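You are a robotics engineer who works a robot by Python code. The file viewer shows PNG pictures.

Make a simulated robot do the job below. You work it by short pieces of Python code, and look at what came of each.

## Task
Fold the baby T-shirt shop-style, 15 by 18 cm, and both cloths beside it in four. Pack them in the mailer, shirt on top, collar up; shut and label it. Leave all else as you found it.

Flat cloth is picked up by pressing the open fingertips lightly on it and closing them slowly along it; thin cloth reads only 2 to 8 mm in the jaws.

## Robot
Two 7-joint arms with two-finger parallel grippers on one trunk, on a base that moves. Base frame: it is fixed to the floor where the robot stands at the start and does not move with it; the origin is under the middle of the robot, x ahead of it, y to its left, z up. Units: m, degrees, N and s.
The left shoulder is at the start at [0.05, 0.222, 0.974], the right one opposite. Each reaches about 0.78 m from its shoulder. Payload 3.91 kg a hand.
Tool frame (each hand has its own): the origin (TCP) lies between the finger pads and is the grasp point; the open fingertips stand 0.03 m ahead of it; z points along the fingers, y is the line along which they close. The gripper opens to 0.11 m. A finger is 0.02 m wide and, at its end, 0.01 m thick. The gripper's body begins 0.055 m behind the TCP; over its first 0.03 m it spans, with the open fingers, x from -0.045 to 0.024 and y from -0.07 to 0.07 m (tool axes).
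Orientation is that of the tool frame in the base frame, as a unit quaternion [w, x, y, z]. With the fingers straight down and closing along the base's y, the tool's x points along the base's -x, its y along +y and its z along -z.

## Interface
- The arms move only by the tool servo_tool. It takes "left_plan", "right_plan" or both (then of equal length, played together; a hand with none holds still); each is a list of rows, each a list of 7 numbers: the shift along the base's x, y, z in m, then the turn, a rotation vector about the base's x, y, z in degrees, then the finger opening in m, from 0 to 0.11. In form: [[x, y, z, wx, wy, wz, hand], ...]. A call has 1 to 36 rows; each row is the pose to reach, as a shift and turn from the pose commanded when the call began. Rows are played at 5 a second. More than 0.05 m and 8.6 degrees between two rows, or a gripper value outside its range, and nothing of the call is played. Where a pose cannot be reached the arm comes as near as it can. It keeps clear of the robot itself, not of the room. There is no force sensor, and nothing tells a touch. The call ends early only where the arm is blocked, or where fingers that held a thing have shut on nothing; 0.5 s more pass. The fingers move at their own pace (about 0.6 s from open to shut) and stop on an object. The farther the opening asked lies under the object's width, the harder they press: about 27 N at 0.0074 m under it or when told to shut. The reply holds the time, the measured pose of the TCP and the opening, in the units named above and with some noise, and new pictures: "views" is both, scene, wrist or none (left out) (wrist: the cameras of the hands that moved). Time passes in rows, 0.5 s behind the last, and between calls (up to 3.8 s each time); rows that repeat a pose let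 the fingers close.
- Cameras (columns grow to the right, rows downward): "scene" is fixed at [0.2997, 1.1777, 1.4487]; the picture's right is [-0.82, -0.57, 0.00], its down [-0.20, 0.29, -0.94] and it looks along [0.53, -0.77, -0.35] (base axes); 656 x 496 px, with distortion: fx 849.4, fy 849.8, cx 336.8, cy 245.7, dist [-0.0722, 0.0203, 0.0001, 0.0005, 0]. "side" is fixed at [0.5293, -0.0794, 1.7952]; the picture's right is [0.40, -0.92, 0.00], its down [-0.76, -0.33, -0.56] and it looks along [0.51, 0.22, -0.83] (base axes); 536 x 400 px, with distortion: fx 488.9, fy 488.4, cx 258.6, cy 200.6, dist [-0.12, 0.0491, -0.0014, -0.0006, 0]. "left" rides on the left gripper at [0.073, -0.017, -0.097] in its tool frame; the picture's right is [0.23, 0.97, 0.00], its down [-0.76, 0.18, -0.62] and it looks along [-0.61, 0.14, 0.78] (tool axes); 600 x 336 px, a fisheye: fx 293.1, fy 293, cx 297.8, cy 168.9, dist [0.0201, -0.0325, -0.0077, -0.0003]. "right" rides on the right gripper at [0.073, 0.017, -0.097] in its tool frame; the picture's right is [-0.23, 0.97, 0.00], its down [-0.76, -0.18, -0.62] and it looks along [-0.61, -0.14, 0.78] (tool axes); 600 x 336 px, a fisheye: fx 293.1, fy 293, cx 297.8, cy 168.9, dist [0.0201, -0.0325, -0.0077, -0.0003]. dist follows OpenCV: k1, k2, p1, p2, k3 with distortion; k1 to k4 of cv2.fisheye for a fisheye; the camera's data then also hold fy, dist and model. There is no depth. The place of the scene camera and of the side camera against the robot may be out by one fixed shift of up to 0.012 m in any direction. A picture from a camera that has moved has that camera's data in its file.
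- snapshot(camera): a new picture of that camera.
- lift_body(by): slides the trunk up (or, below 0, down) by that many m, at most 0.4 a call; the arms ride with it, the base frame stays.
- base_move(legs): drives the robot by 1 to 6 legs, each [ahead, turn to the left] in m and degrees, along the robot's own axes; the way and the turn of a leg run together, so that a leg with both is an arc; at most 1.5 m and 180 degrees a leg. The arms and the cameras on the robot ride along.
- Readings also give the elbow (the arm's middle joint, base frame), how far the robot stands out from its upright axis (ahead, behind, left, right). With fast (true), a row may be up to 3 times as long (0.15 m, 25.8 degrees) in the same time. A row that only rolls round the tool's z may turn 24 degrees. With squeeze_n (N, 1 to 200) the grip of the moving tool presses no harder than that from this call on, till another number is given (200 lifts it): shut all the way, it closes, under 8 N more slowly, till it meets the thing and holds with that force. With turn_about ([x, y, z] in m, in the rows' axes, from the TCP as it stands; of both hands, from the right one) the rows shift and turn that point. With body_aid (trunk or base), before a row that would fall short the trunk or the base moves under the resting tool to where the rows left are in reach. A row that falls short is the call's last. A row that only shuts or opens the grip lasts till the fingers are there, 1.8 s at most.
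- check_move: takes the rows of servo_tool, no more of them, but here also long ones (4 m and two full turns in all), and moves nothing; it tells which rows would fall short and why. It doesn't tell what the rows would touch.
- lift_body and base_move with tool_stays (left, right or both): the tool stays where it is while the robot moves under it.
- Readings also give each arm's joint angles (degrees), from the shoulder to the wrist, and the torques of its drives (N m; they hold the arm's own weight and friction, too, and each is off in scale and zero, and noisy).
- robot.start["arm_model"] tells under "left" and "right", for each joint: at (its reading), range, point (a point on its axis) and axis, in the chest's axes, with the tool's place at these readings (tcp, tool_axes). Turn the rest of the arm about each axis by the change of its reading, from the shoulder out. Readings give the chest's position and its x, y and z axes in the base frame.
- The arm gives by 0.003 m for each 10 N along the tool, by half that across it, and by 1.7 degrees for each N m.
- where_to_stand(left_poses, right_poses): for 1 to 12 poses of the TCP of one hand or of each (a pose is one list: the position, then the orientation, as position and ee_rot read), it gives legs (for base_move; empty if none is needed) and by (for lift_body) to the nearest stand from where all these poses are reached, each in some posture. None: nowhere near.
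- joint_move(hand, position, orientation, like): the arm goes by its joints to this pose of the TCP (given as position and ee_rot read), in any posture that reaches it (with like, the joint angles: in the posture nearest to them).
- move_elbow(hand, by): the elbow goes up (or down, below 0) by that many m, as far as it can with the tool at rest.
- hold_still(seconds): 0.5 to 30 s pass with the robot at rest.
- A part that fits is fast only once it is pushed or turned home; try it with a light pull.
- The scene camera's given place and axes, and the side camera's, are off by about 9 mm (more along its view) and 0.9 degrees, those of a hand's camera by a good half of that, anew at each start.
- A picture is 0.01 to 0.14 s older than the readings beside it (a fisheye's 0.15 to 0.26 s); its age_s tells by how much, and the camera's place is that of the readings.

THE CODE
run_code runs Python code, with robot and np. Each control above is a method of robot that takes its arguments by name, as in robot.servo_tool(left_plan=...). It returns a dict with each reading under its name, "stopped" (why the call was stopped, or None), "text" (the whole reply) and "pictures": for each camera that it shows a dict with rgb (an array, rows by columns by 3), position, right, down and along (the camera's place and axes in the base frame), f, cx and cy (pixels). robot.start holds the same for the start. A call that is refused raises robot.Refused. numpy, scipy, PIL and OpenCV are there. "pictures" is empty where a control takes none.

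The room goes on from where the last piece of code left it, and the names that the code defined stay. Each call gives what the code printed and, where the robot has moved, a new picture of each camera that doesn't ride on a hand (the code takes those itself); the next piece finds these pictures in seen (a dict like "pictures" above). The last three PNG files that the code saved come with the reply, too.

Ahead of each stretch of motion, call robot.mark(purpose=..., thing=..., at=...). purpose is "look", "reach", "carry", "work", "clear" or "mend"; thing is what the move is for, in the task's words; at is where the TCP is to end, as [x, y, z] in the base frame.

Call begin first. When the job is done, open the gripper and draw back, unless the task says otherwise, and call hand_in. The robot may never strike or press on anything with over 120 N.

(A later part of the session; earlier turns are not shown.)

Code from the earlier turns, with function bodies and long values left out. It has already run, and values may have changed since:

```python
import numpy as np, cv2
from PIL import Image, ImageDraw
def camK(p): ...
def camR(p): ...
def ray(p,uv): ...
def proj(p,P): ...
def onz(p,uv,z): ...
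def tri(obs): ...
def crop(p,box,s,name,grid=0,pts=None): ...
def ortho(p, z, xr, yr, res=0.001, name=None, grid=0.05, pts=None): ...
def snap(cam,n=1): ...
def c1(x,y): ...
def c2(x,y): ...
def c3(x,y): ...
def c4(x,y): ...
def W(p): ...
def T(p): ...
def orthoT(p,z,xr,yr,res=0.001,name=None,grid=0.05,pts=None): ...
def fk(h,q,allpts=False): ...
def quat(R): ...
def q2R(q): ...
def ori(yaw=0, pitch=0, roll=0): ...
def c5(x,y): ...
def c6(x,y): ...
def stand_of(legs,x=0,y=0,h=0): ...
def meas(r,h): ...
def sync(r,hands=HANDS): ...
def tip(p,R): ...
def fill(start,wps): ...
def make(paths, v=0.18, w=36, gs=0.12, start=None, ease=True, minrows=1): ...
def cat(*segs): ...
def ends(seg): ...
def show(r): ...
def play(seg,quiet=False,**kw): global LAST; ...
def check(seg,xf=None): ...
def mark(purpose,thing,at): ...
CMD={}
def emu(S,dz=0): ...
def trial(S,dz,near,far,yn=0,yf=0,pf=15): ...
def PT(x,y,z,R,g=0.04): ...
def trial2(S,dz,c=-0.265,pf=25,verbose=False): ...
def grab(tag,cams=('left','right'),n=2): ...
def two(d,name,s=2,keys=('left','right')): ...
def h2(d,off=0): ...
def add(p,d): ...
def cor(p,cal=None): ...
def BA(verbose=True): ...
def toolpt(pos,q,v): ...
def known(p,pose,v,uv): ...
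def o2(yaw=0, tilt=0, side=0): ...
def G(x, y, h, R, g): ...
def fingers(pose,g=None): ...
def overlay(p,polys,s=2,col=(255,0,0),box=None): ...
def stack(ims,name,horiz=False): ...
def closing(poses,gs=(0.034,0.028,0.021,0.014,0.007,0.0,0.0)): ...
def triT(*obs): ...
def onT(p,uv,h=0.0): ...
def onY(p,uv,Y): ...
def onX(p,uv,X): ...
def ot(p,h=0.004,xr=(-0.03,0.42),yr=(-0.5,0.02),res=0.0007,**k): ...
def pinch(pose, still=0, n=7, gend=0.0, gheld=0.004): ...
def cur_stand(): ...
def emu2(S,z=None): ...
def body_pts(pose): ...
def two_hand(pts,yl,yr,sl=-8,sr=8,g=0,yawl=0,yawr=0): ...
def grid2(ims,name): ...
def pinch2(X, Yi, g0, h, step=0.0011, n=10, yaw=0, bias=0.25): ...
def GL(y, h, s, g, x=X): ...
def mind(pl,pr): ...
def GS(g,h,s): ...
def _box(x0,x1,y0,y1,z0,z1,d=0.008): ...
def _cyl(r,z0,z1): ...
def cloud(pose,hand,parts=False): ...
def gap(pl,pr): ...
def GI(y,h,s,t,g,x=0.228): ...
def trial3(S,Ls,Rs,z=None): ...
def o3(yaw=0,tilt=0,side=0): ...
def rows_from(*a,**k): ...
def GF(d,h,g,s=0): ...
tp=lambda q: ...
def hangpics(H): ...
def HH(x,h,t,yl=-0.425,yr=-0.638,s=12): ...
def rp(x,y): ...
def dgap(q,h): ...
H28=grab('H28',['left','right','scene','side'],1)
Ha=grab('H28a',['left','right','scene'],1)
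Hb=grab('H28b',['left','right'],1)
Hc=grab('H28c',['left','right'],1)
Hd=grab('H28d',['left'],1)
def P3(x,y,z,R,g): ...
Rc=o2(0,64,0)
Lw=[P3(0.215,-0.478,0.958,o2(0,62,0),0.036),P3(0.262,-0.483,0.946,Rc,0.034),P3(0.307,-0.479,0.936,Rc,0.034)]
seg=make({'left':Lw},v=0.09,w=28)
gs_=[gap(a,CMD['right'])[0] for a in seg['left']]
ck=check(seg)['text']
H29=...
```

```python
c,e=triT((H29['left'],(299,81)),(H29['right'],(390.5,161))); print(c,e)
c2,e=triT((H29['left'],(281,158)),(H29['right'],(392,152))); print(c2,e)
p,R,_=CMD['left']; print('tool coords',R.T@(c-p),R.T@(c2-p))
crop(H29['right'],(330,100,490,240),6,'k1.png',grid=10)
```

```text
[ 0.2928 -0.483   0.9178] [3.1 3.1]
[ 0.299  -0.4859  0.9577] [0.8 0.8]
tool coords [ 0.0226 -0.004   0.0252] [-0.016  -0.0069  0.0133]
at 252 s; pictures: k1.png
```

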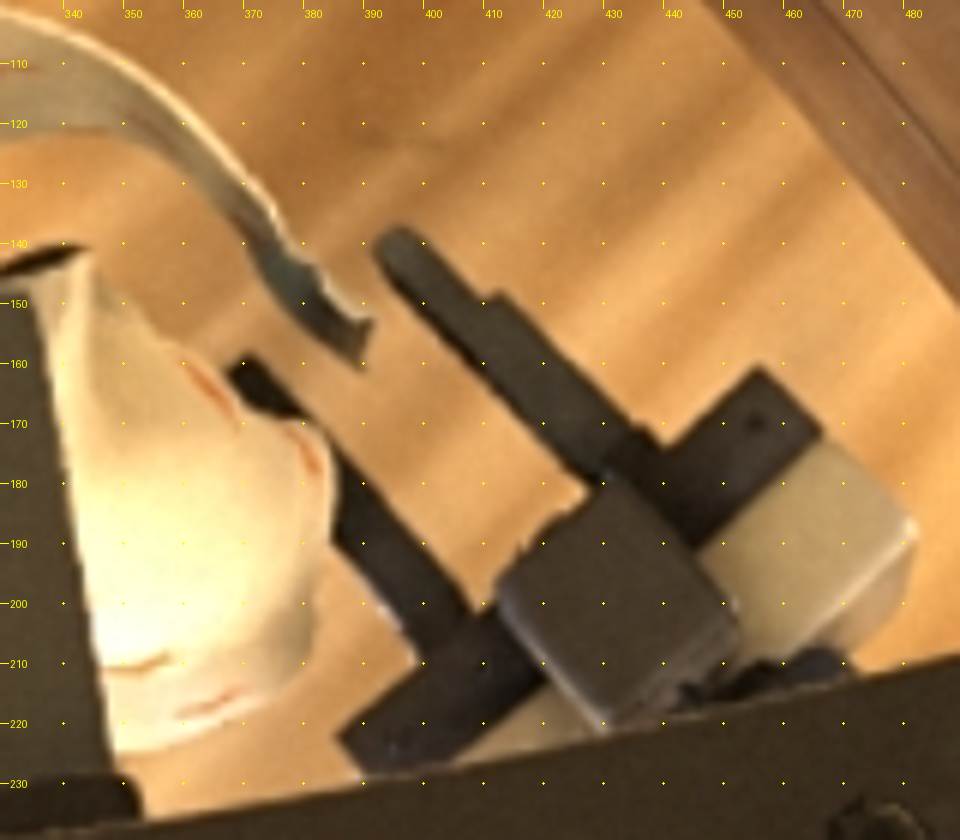

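```python
q=p+R@np.array([0.007,-0.005,0.012])
Lp=[((p+q)/2,R,0.03),(q,R,0.024),(q,R,0.012),(q,R,0.0),(q,R,0.0)]
print(check({'left':Lp})['text'],dgap(Lp[-1],'left'))
r=play({'left':Lp})
H30=grab('H30',['left','right','scene'],1)
two(H30,'k2.png',2)
```

```text
every row is in reach 0.044
left tcp [ 0.2876 -0.4843  0.9377] tip [ 0.3145 -0.4844  0.9244] err mm [-0.1 -0.3  0.1] 0.3deg grip 0.0019 q [105.1, -7.5, -123.4, 89.6, 48.1, -86.7, 126.6] tau [9.37, 0.48, 1.9, -2.19, -0.43, -0.42, -0.1]
right tcp [ 0.3057 -0.4213  1.2084] tip [ 0.3249 -0.4298  1.1869] err mm [-0.1  0.2 -0. ] 0.2deg grip 0.0024 q [134.1, -0.5, -104.9, 70.5, -86.3, 79.8, 83.4] tau [6.98, 4.05, 1.77, -2.79, -0.85, -0.01, 0.02]
t 254.1 stopped None chest [-0.2091 -0.2994  1.1119]
at 255 s; pictures: scene, side, k2.png
```

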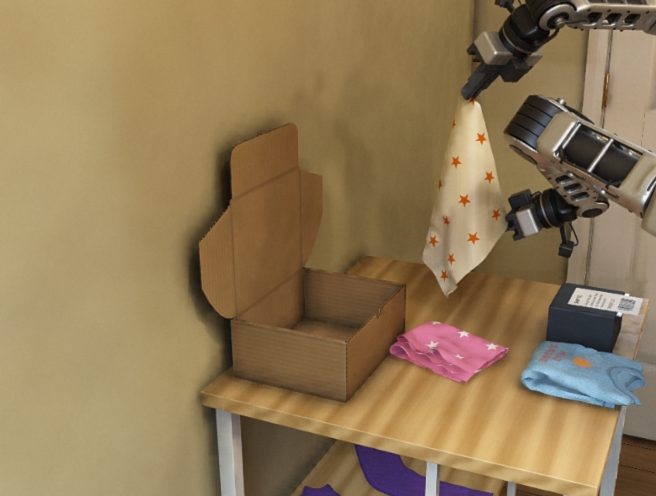

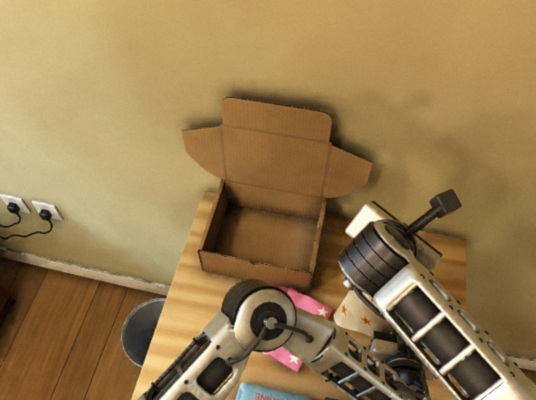

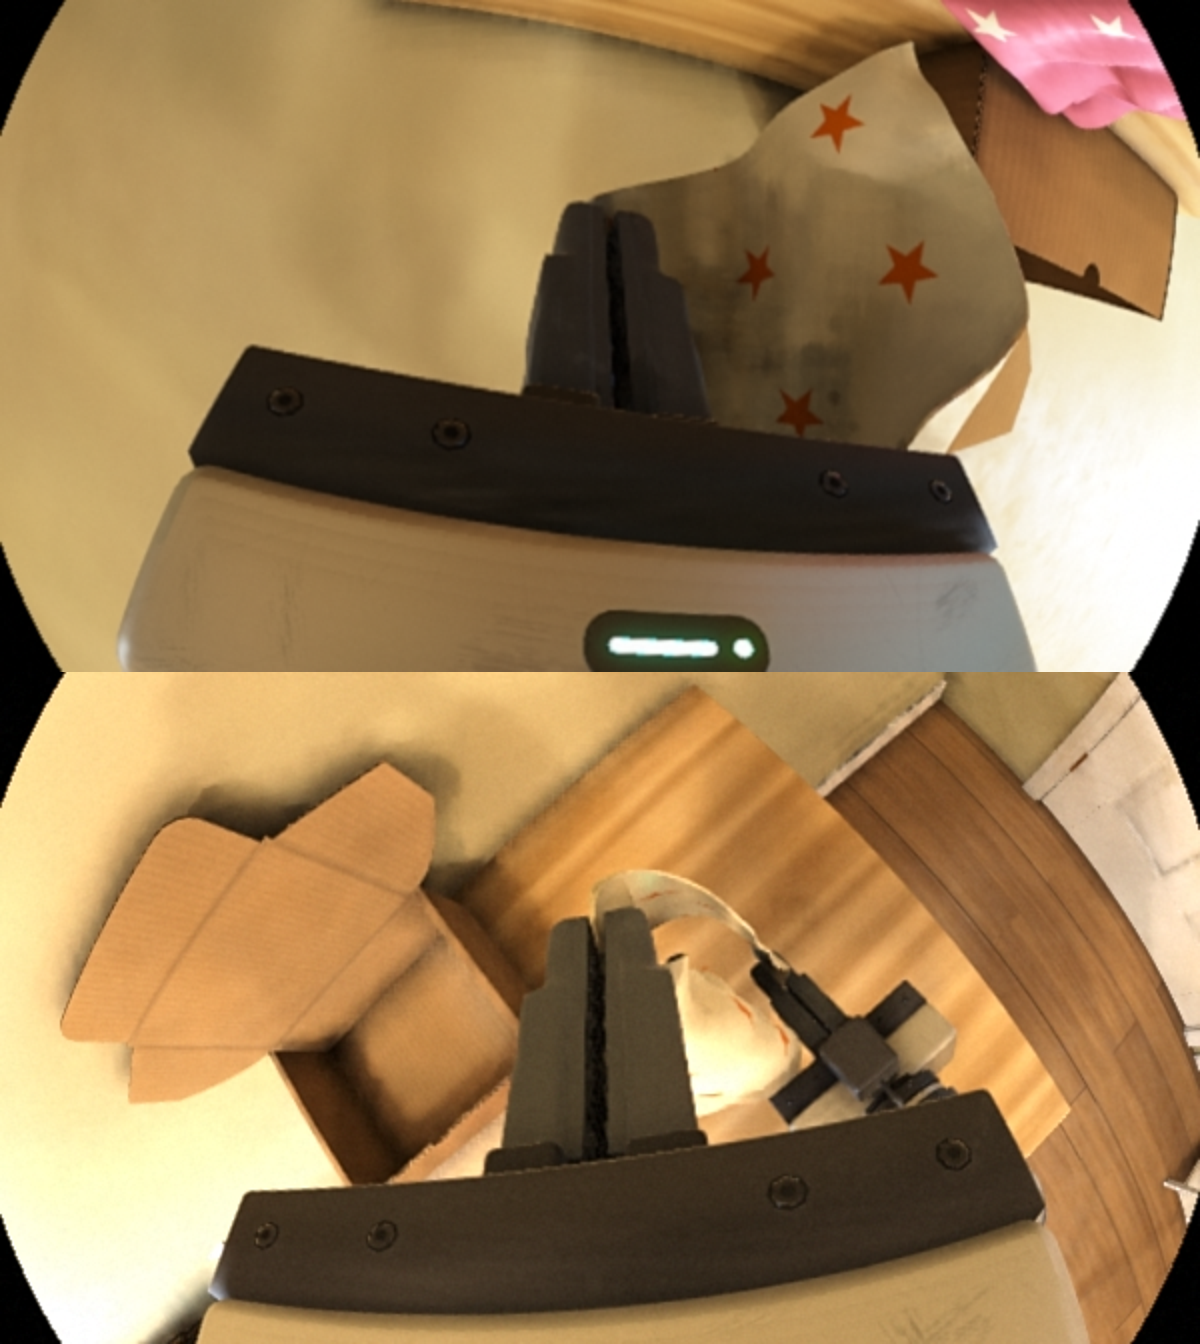

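```python
p,R,_=CMD['left']
l1=(p,R,0.02); l2=(p-0.006*R[:,2],R,0.034)
sl=[l1,l2]+make({'left':[P3(0.235,-0.482,0.955,o2(0,60,0),0.036),P3(0.175,-0.40,0.965,o2(0,40,-3),0.036),G(0.17,-0.22,0.14,o2(-15,12,-6),0.036)]},v=0.2,w=38,start={'left':l2})['left']
for yw_,tl,x0 in ((108,40,0.26),(115,35,0.255),(120,35,0.25),(100,44,0.26)):
    up=make({'right':[G(0.30,-0.43,0.395,o3(20,44,6),0),G(x0+0.015,-0.41,0.38,o3(70,(44+tl)/2,6),0),G(x0,-0.385,0.365,o3(yw_,tl,4),0)]},v=0.12,w=38)['right']
    dn=make({'right':[G(x0-0.005,-0.395,0.33,o3(yw_,tl,4),0),G(x0-0.03,-0.46,0.26,o3(yw_-8,tl-2,6),0),G(x0-0.06,-0.56,0.17,o3(yw_-45,tl-8,10),0),G(x0-0.075,-0.655,0.09,o3(yw_-95,20,14),0)]},v=0.13,w=36,start={'right':up[-1]})['right']
    sr=[CMD['right']]*4+up; s1={'left':sl+[sl[-1]]*(len(sr)-len(sl)),'right':sr}
    print(yw_,tl,len(sl),len(sr),len(dn),min(gap(a,b)[0] for a,b in zip(s1['left'],sr)),check(s1)['text'][:260])
    print('   ',check({'left':[sl[-1]]*(len(up[::2])+len(dn)),'right':up[::2]+dn})['text'][:260])
```

```text
108 40 13 24 19 0.1204 every row is in reach
    every row is in reach
115 35 13 25 19 0.1209 right hand would fall short: row 25 (row 25: joint 6 at its end (1 is at the shoulder); short by 0.003 m and 4.0 degrees; the last pose is in reach with the trunk moved by 0.05 m; with body_aid the robot looks for a place from which the rows are in reach)
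    right hand would fall short: row 11 (row 11: joint 6 at its end (1 is at the shoulder); short by 0.004 m and 4.0 degrees; another posture of the arm reaches the last pose; with body_aid the robot looks for a place from which the rows are in reach)
120 35 13 25 19 0.1218 right hand would fall short: row 24, 25 (row 24: joint 6 at its end (1 is at the shoulder); short by 0.003 m and 3.0 degrees; the last pose is in reach with the trunk moved by 0.05 m; with body_aid the robot looks for a place from which the rows are in reach)
    right hand would fall short: row 11, 12 (row 11: joint 6 at its end (1 is at the shoulder); short by 0.006 m and 7.0 degrees; another posture of the arm reaches the last pose; with body_aid the robot looks for a place from which the rows are in reach)
100 44 13 23 19 0.1203 every row is in reach
    every row is in reach
at 255 s; pictures: scene, side
```

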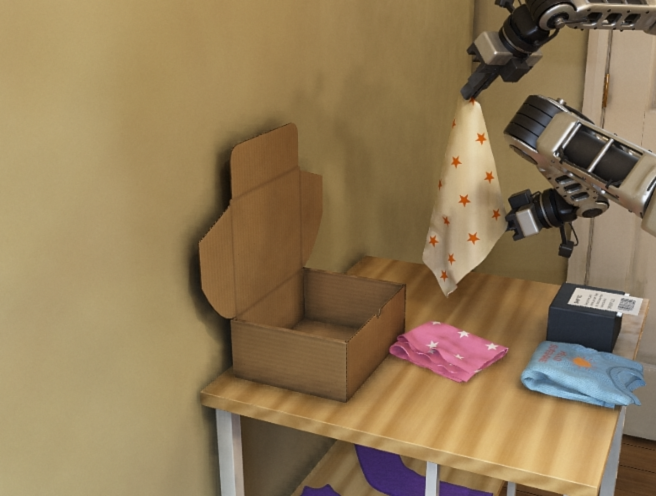

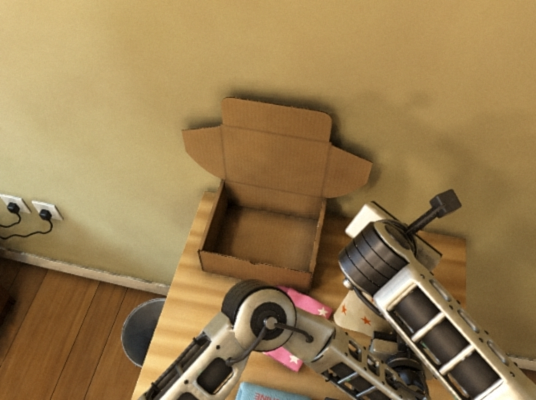

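```python
yw_,tl,x0=108,40,0.26
up=make({'right':[G(0.30,-0.43,0.395,o3(20,44,6),0),G(x0+0.015,-0.41,0.385,o3(70,(44+tl)/2,6),0),G(x0,-0.39,0.37,o3(yw_,tl,4),0)]},v=0.12,w=38)['right']
sr=[CMD['right']]*4+up; s1={'left':sl+[sl[-1]]*(len(sr)-len(sl)),'right':sr}
ck=check(s1)['text']; print(ck,min(dgap(q,'left') for q in sl))
if ck.startswith('every'):
    mark('mend','cream cloth',[0.266,-0.41,1.18])
    r=play(s1)
    H31=grab('H31',['left','right','scene','side'],1)
    crop(H31['side'],(290,250,450,400),6,'k1.png',grid=10); two(H31,'k2.png',2)
    for uv in ((391,165),(360,126),(325,128),(400,200)): print(onT(H31['right'],uv,0.11))
```

```text
every row is in reach 0.044
left tcp [ 0.1645 -0.2161  0.9528] tip [ 0.1695 -0.2207  0.9236] err mm [-0.3 -0.7 -0.4] 0.3deg grip 0.0367 q [106.8, 64.8, -101.9, 139.4, 86.9, -78.3, 78.6] tau [4.63, -1.56, 2.31, -0.85, 0.08, 0.12, -0.16]
right tcp [ 0.2674 -0.4079  1.1792] tip [ 0.2599 -0.3901  1.1563] err mm [-0.1 -0.1  0.2] 0.3deg grip 0.0026 q [109.7, -8.6, -74.4, 18.3, -51.7, 114.6, -77.5] tau [8.97, 2.44, 0.47, 0.9, 0.38, -0.04, -0.08]
t 260.1 stopped None chest [-0.2092 -0.2995  1.1131]
[ 0.3327 -0.3947  0.889 ]
[ 0.2825 -0.3461  0.889 ]
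[ 0.2333 -0.3549  0.889 ]
[ 0.3526 -0.4414  0.889 ]
at 264 s; pictures: scene, side, k1.png, k2.png
```

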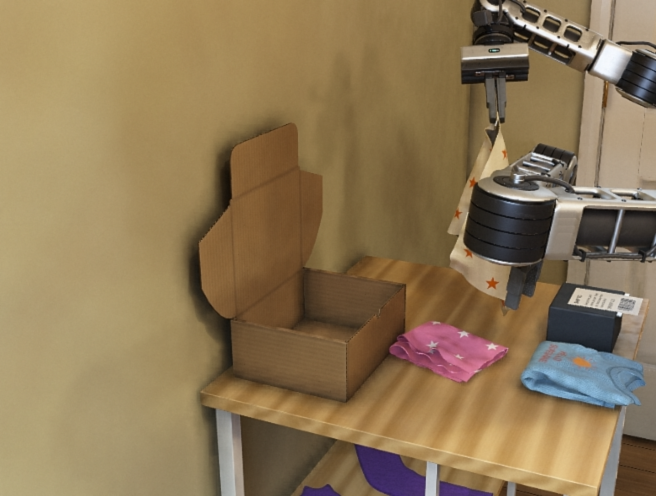

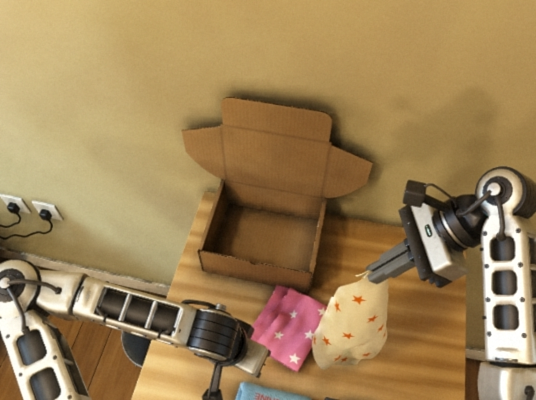

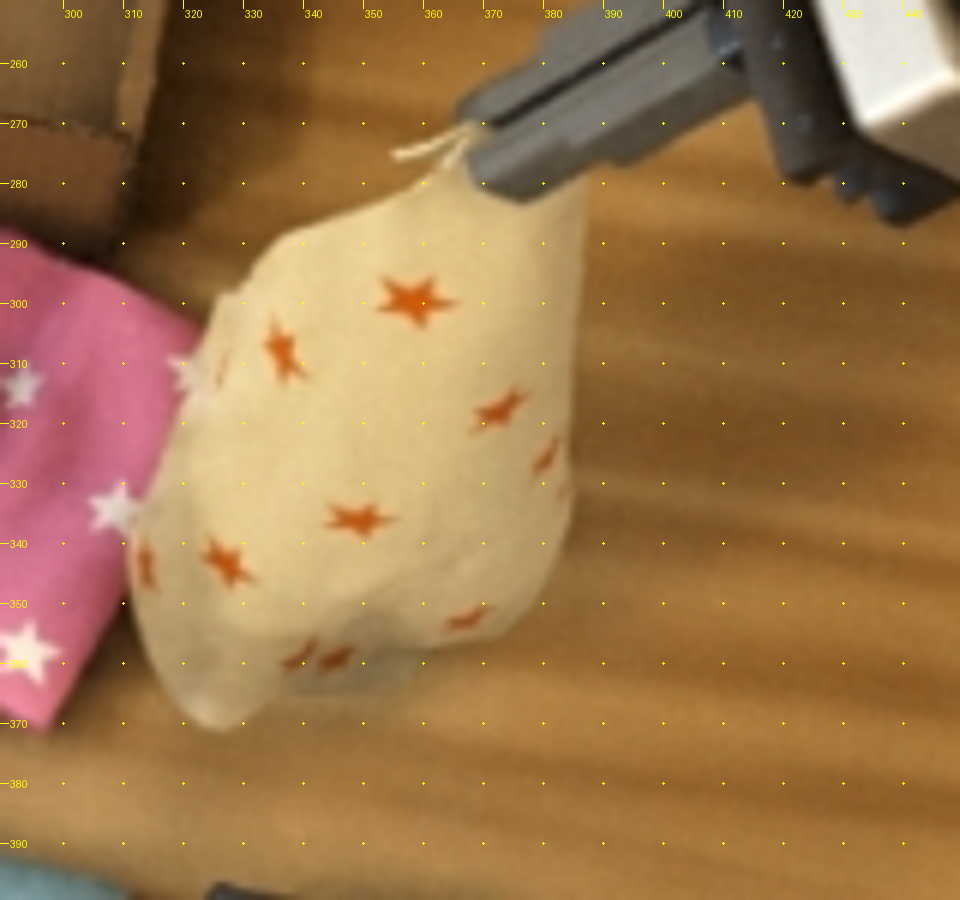

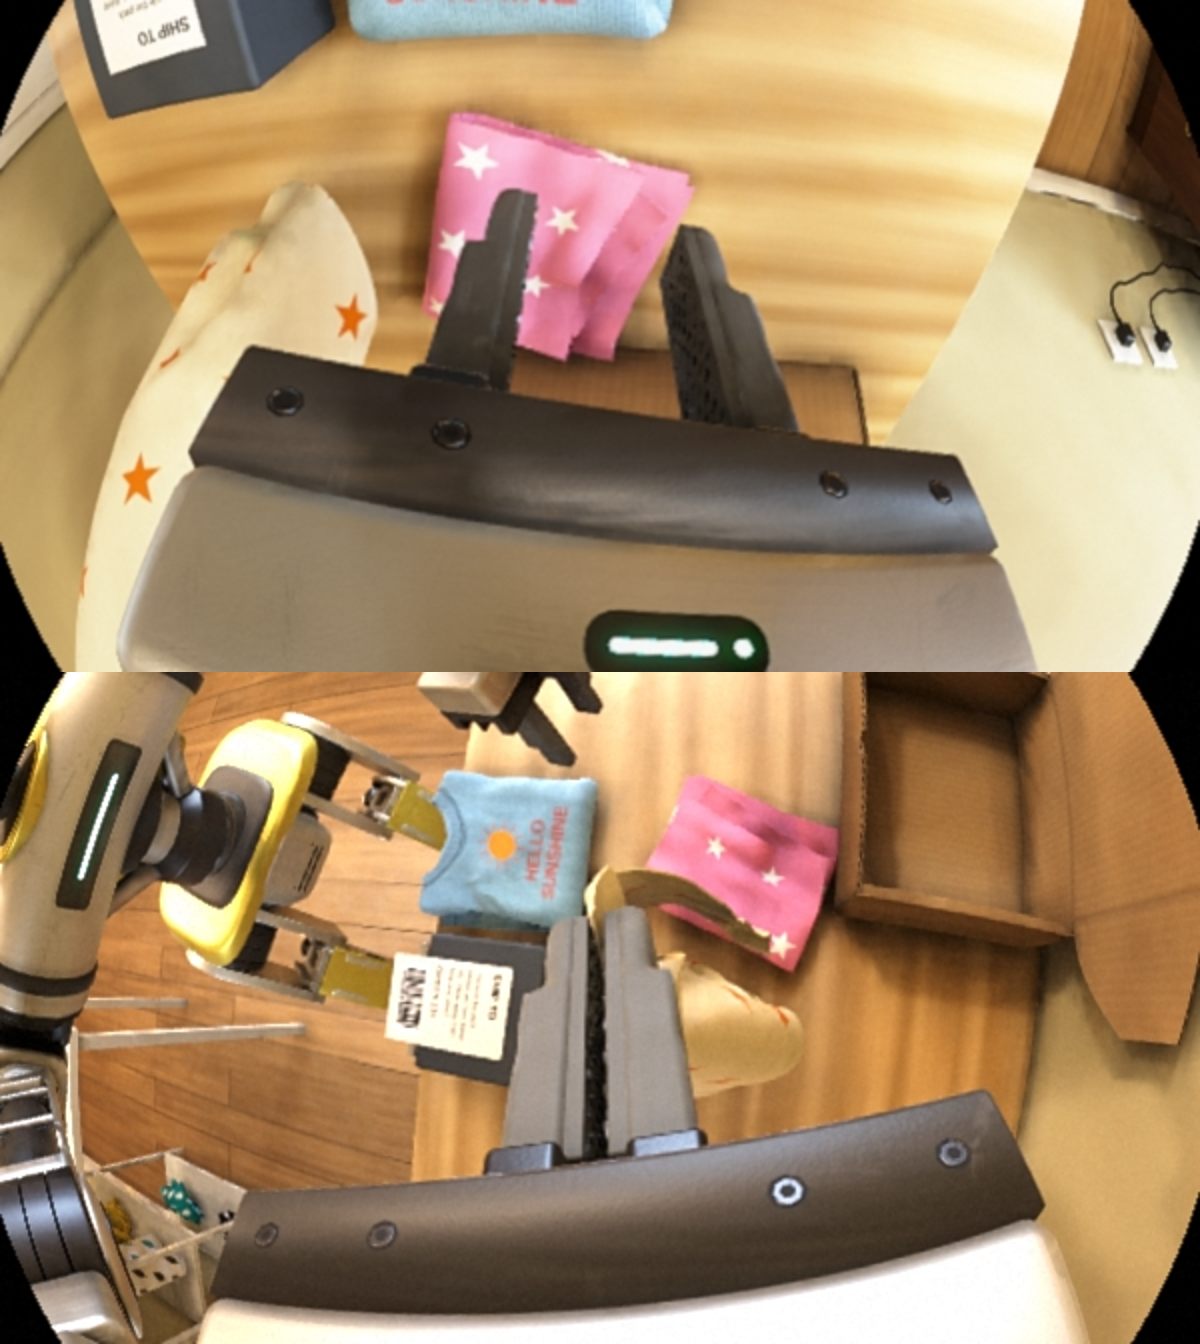

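```python
dn=make({'right':[G(0.258,-0.412,0.34,o3(106,40,4),0),G(0.242,-0.48,0.268,o3(100,38,6),0),G(0.218,-0.58,0.175,o3(65,32,10),0),G(0.205,-0.675,0.09,o3(14,20,14),0)]},v=0.13,w=34)['right']
sl=make({'left':[G(0.22,-0.30,0.13,o2(-15,6,-4),0.036),G(0.26,-0.42,0.09,o2(-15,0,0),0.036)]},v=0.16,w=36)['left']
sl=[CMD['left']]*(len(dn)-len(sl))+sl
seg={'left':sl,'right':dn}
gs_=[gap(a,b)[0] for a,b in zip(sl,dn)]; ck=check(seg)['text']; print(len(dn),min(gs_),ck,min(dgap(q,'left') for q in sl),min(dgap(q,'right') for q in dn))
if min(gs_)>0.03 and ck.startswith('every'):
    mark('mend','cream cloth',[0.20,-0.685,0.90])
    r=play(seg)
    H32=grab('H32',['left','right','scene','side'],1)
    two(H32,'k2.png',2)
    a=ot(H32['left'],0.004,(0.14,0.40),(-0.62,-0.34),0.0004,grid=0.02)
    b=ot(H32['right'],0.004,(0.14,0.40),(-0.62,-0.34),0.0004,grid=0.02)
    grid2([a,b],'k1.png')
    crop(H32['scene'],(420,230,570,350),8,'k3.png',grid=10)
```

```text
19 0.18 every row is in reach 0.091 0.151
left tcp [ 0.2598 -0.4206  0.8984] tip [ 0.2598 -0.4206  0.8684] err mm [-0.2 -0.6 -0.6] 0.2deg grip 0.0367 q [95.8, 14.3, -103.0, 79.8, 97.7, -79.6, 67.1] tau [10.49, -0.32, 3.18, -0.95, 0.13, 0.02, -0.09]
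right tcp [ 0.1961 -0.6843  0.9019] tip [ 0.2045 -0.6752  0.8745] err mm [-0.6 -0.2 -0.2] 0.2deg grip 0.0026 q [86.9, 57.4, -92.7, 92.8, -78.8, 64.0, 2.5] tau [6.57, 0.9, 3.83, 0.62, -0.05, -0.17, -0.02]
t 268.6 stopped None chest [-0.209  -0.2992  1.1122]
at 269 s; pictures: scene, side, k2.png, k1.png, k3.png
```

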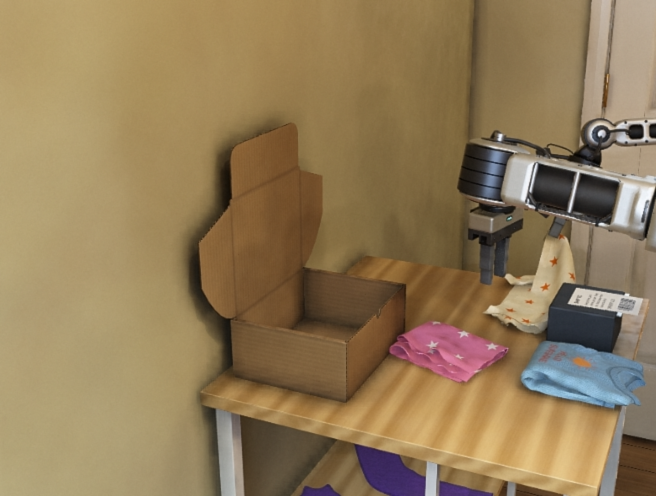

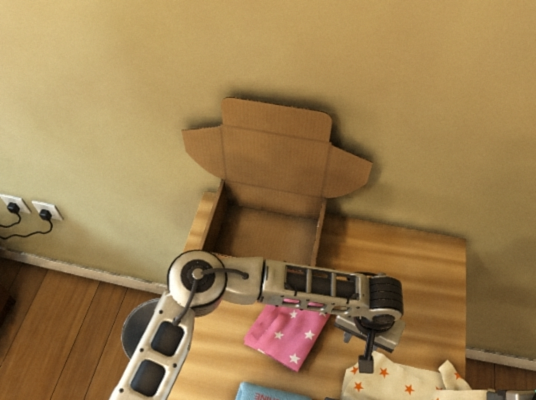

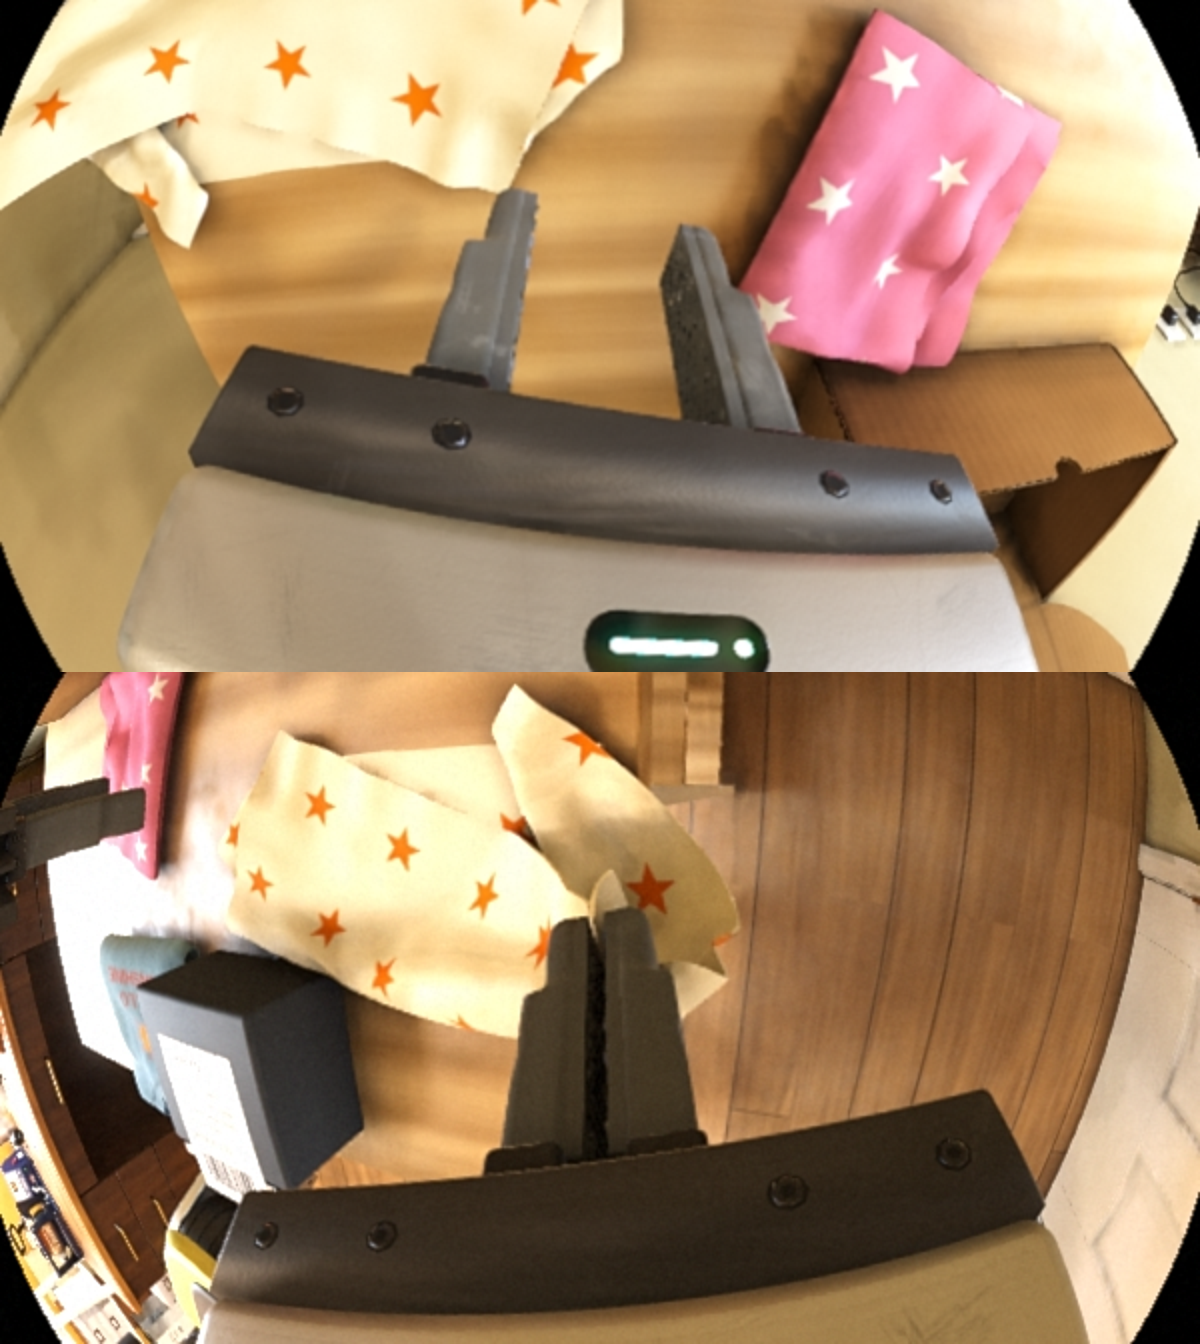

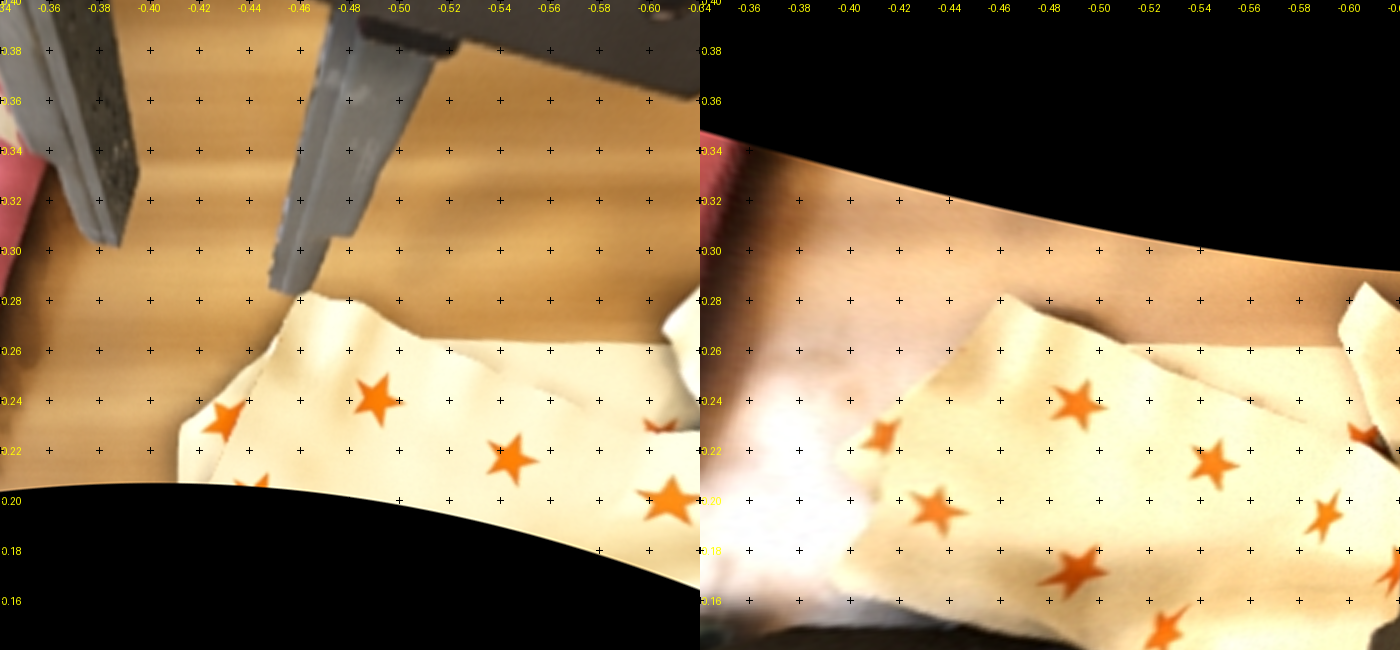

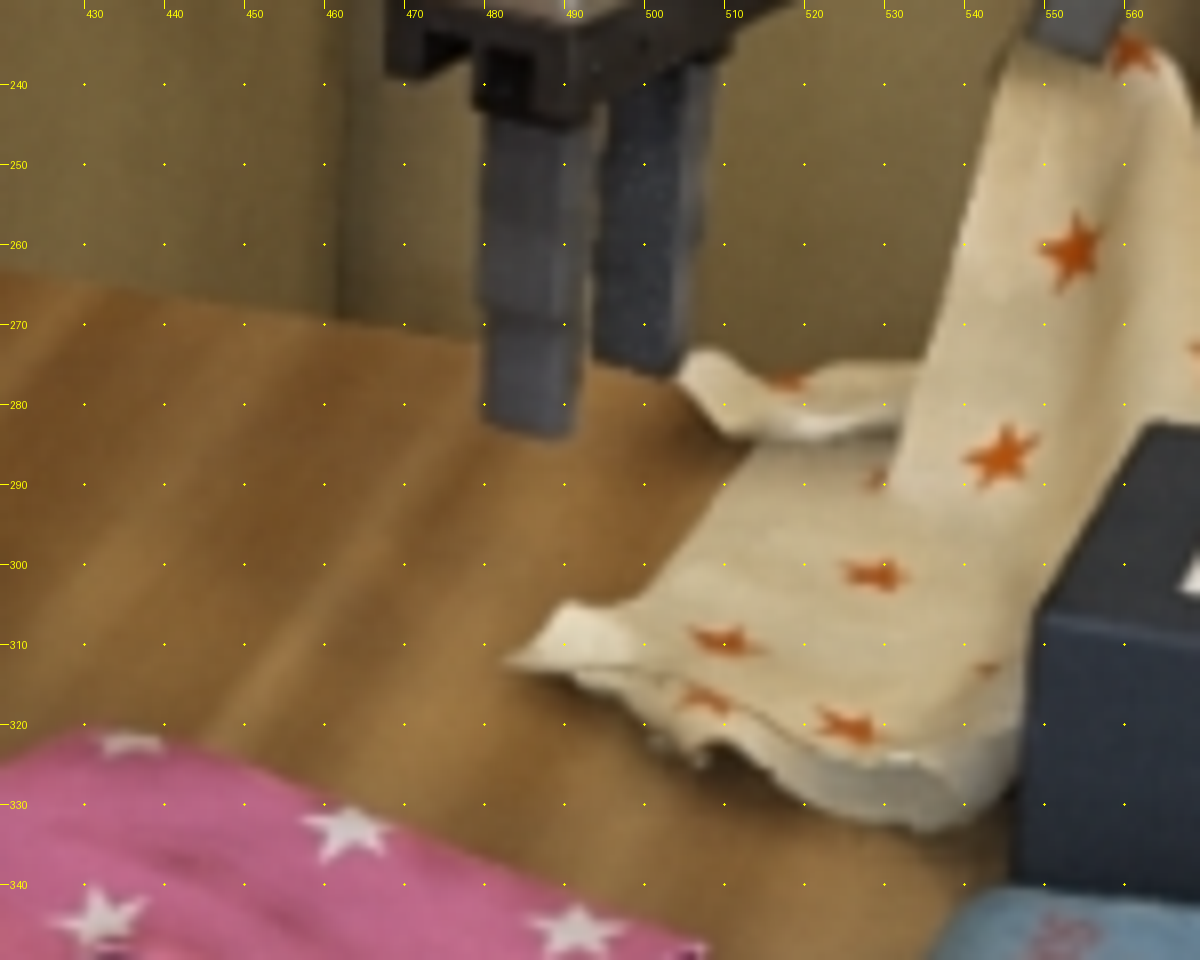

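```python
def GO(x,y,h,yaw,tilt,side,g=0.036):   # x,y: centre of the +y fingertip
    R=o2(yaw,tilt,side); c=np.array([x,y])-R[:2,1]*(g/2+0.005); return G(c[0],c[1],h,R,g)
a=GO(0.2725,-0.4655,0.0025,-21,-8,-3)
overlay(H32['left'],fingers(a),6,box=(170,20,330,130)).save('o1.png')
print(triT((H32['right'],(141,29.5)),(H32['scene'],(482.5,312))))
crop(H32['left'],(200,10,330,110),9,'o2.png',grid=10)
```

```text
(array([ 0.2831, -0.4601,  0.7796]), array([1.3, 1.3]))
at 269 s; pictures: o1.png, o2.png
```

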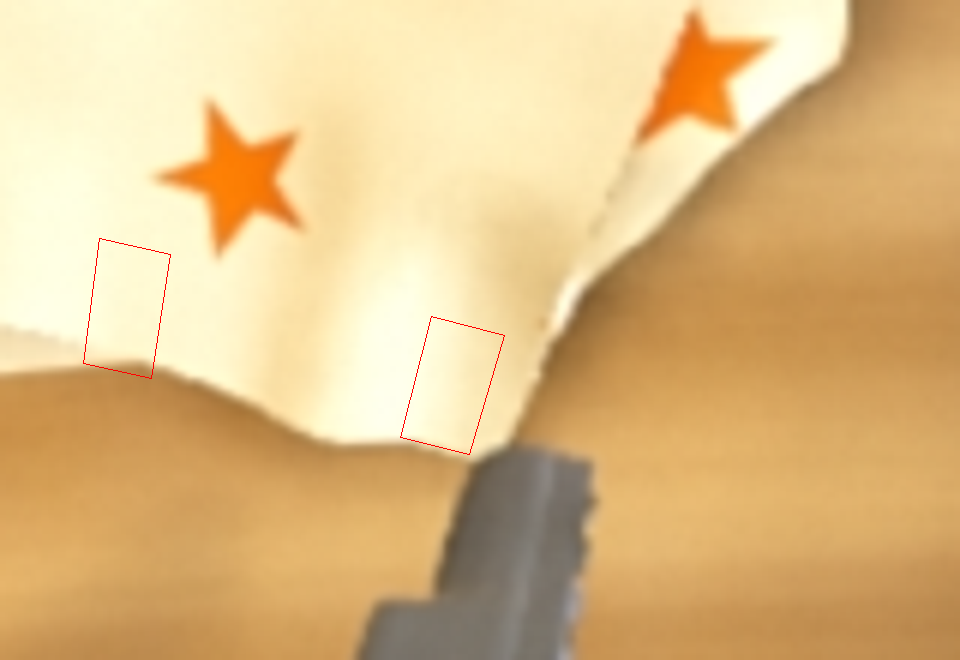

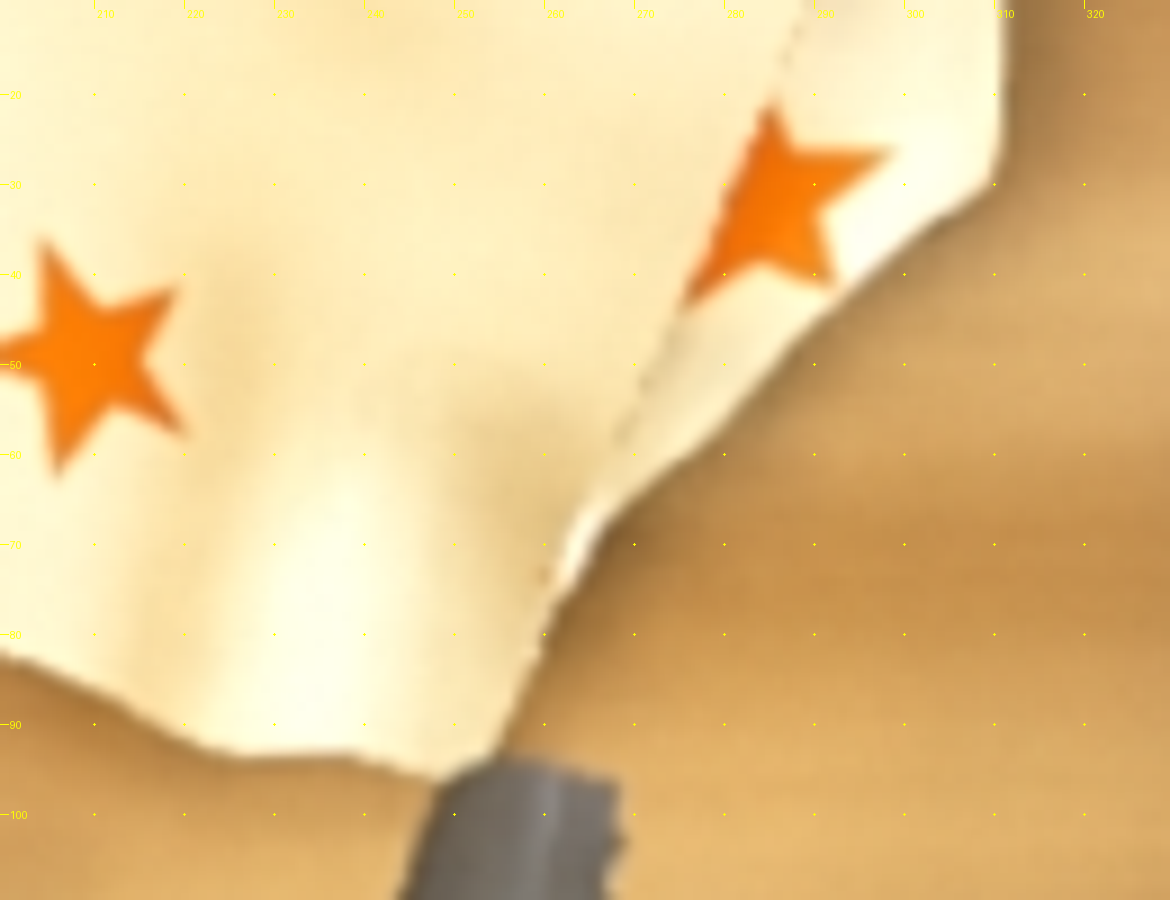

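```python
x0,y0=0.2682,-0.4668
sl=make({'left':[GO(x0,y0+0.005,0.04,-20,-6,-2),GO(x0,y0,0.010,-21,-8,-3)]},v=0.13,w=30)['left']
sl+=[GO(x0,y0,0.0025,-21,-8,-3),GO(x0+0.004,y0+0.0005,0.0022,-21,-8,-3)]
k0=len(sl)
for f in (0.35,0.6,0.82,0.95,1.0): sl.append(GO(x0+0.04*f,y0+0.005*f,0.0022,-21+7*f,-8,-3))
sl+=[GO(x0+0.04,y0+0.005,0.007,-14,-4,-1.5),GO(x0+0.04,y0+0.005,0.011,-14,0,0)]
sr=make({'right':[G(0.26,-0.66,0.085,o3(0,18,12),0)]},v=0.05,w=15)['right']
sr=[CMD['right']]*max(0,k0+4-len(sr))+sr; sr+=[sr[-1]]*(len(sl)-len(sr))
seg={'left':sl,'right':sr}
gs_=[gap(a,b)[0] for a,b in zip(sl,sr)]; ck=check(seg)['text']; print(len(sl),len(sr),min(gs_),ck)
if min(gs_)>0.03 and ck.startswith('every'):
    mark('reach','cream cloth',[0.303,-0.484,0.82])
    r=play(seg)
    H33=grab('H33',['left','right','scene','side'],1)
    two(H33,'k2.png',2)
    a=ot(H33['left'],0.003,(0.20,0.38),(-0.60,-0.40),0.0003,grid=0.02)
    b=ot(H33['right'],0.003,(0.20,0.38),(-0.60,-0.40),0.0003,grid=0.02)
    grid2([a,b],'k1.png')
```

```text
15 15 0.094 every row is in reach
left tcp [ 0.3024 -0.4843  0.8192] tip [ 0.3024 -0.4843  0.7892] err mm [-0.3 -0.2 -0.8] 0.1deg grip 0.0357 q [84.0, -4.7, -104.9, 43.7, 96.3, -75.7, 52.5] tau [11.8, -1.6, 1.83, -0.84, 0.15, 0.02, -0.07]
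right tcp [ 0.2506 -0.6658  0.897 ] tip [ 0.2598 -0.6598  0.8691] err mm [-0.1  0.2 -0. ] 0.1deg grip 0.0026 q [88.1, 46.2, -94.6, 84.7, -85.8, 63.0, 20.9] tau [7.62, 1.72, 3.91, 1.13, -0.2, -0.13, 0.03]
t 272.0 stopped None chest [-0.2091 -0.2993  1.1135]
at 272 s; pictures: scene, side, k2.png, k1.png
```

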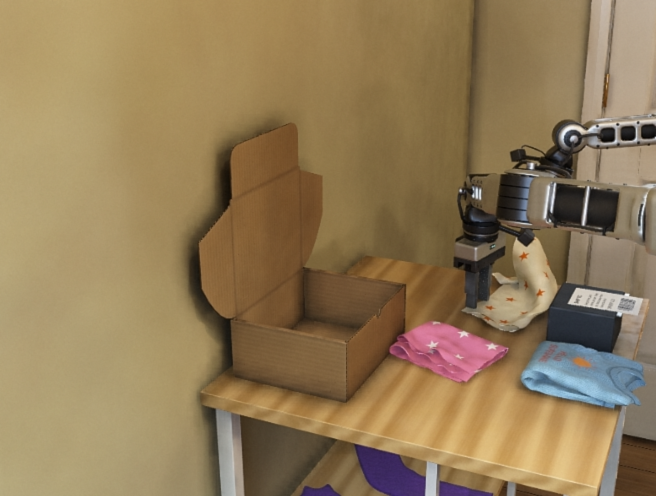

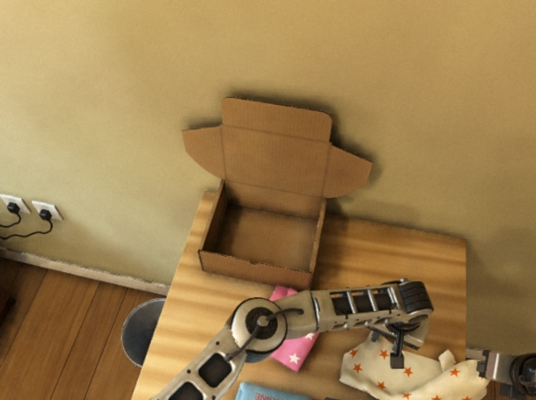

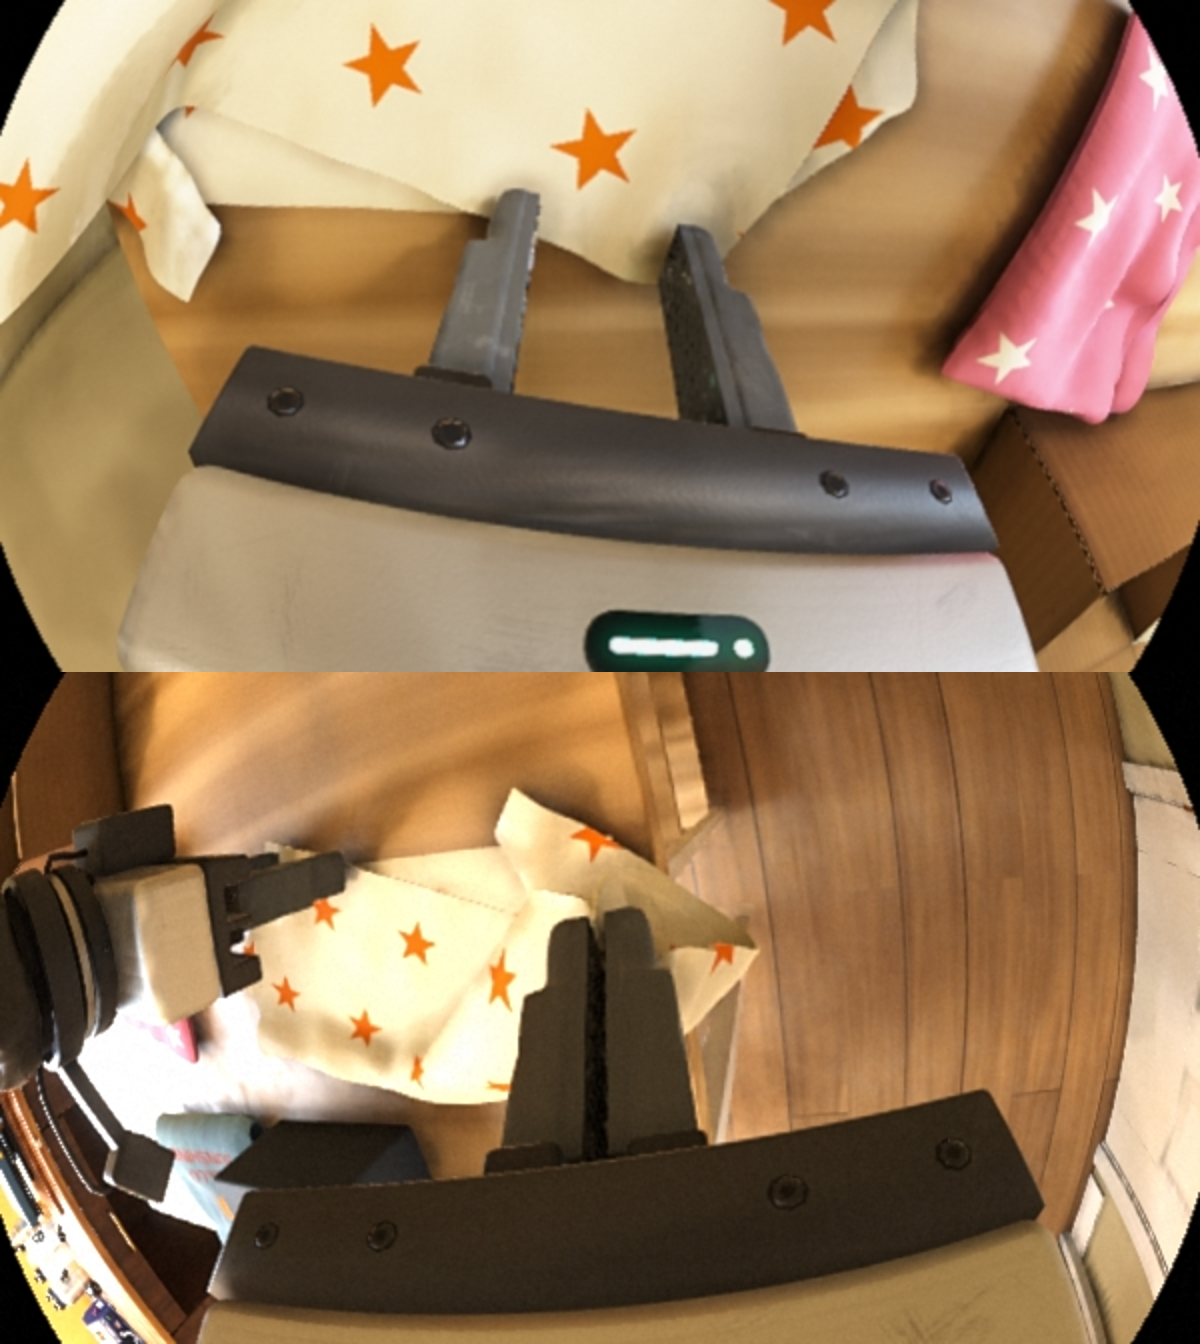

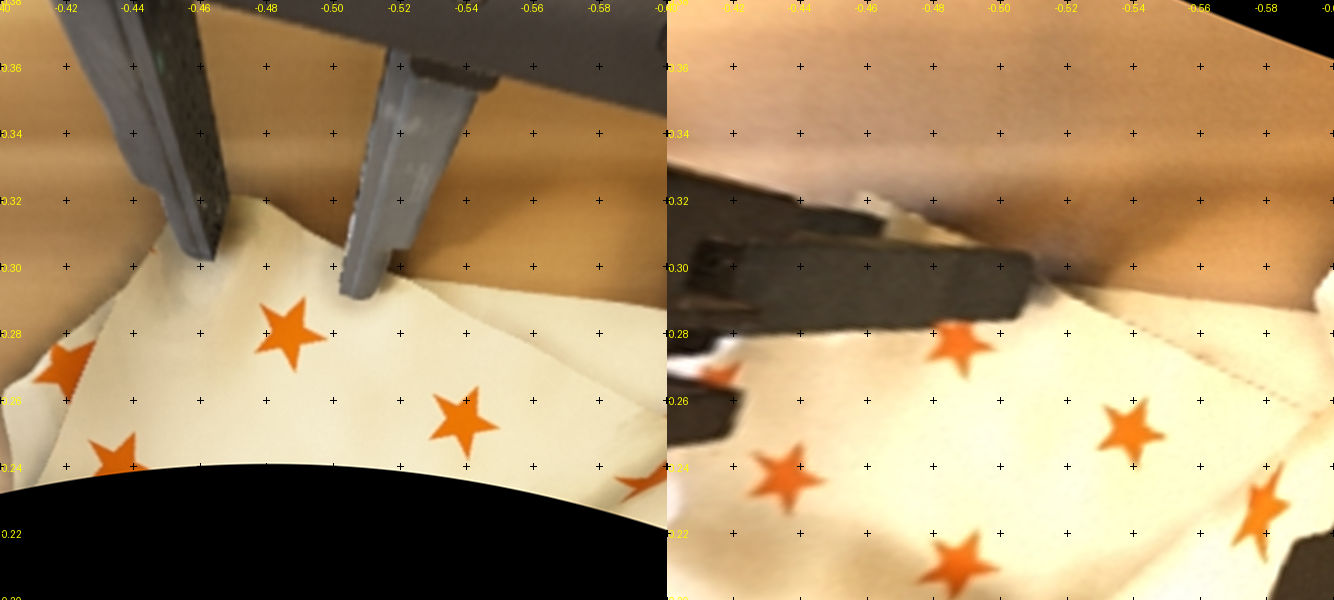

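```python
gl=G(0.3128,-0.4787,0.001,o2(-7),0.029)
low=[np.array([[0.289,-0.59,0.7815],[0.3035,-0.445,0.7815]])]
a=overlay(H33['left'],fingers(gl)+low,5,box=(190,60,420,180)); b=overlay(H33['right'],fingers(gl)+low,6,box=(110,70,290,140))
stack([a,b],'o1.png',False)
for uv in ((110,103),(170,104),(230,105.5)): print(onT(H33['left'],uv,0.0025))
for uv in ((392,97),(410,85)): print(onT(H33['left'],uv,0.004))
```

```text
[ 0.2881 -0.601   0.7815]
[ 0.2932 -0.5593  0.7815]
[ 0.2966 -0.5238  0.7815]
[ 0.2916 -0.435   0.783 ]
[ 0.2839 -0.4256  0.783 ]
at 272 s; pictures: o1.png
```

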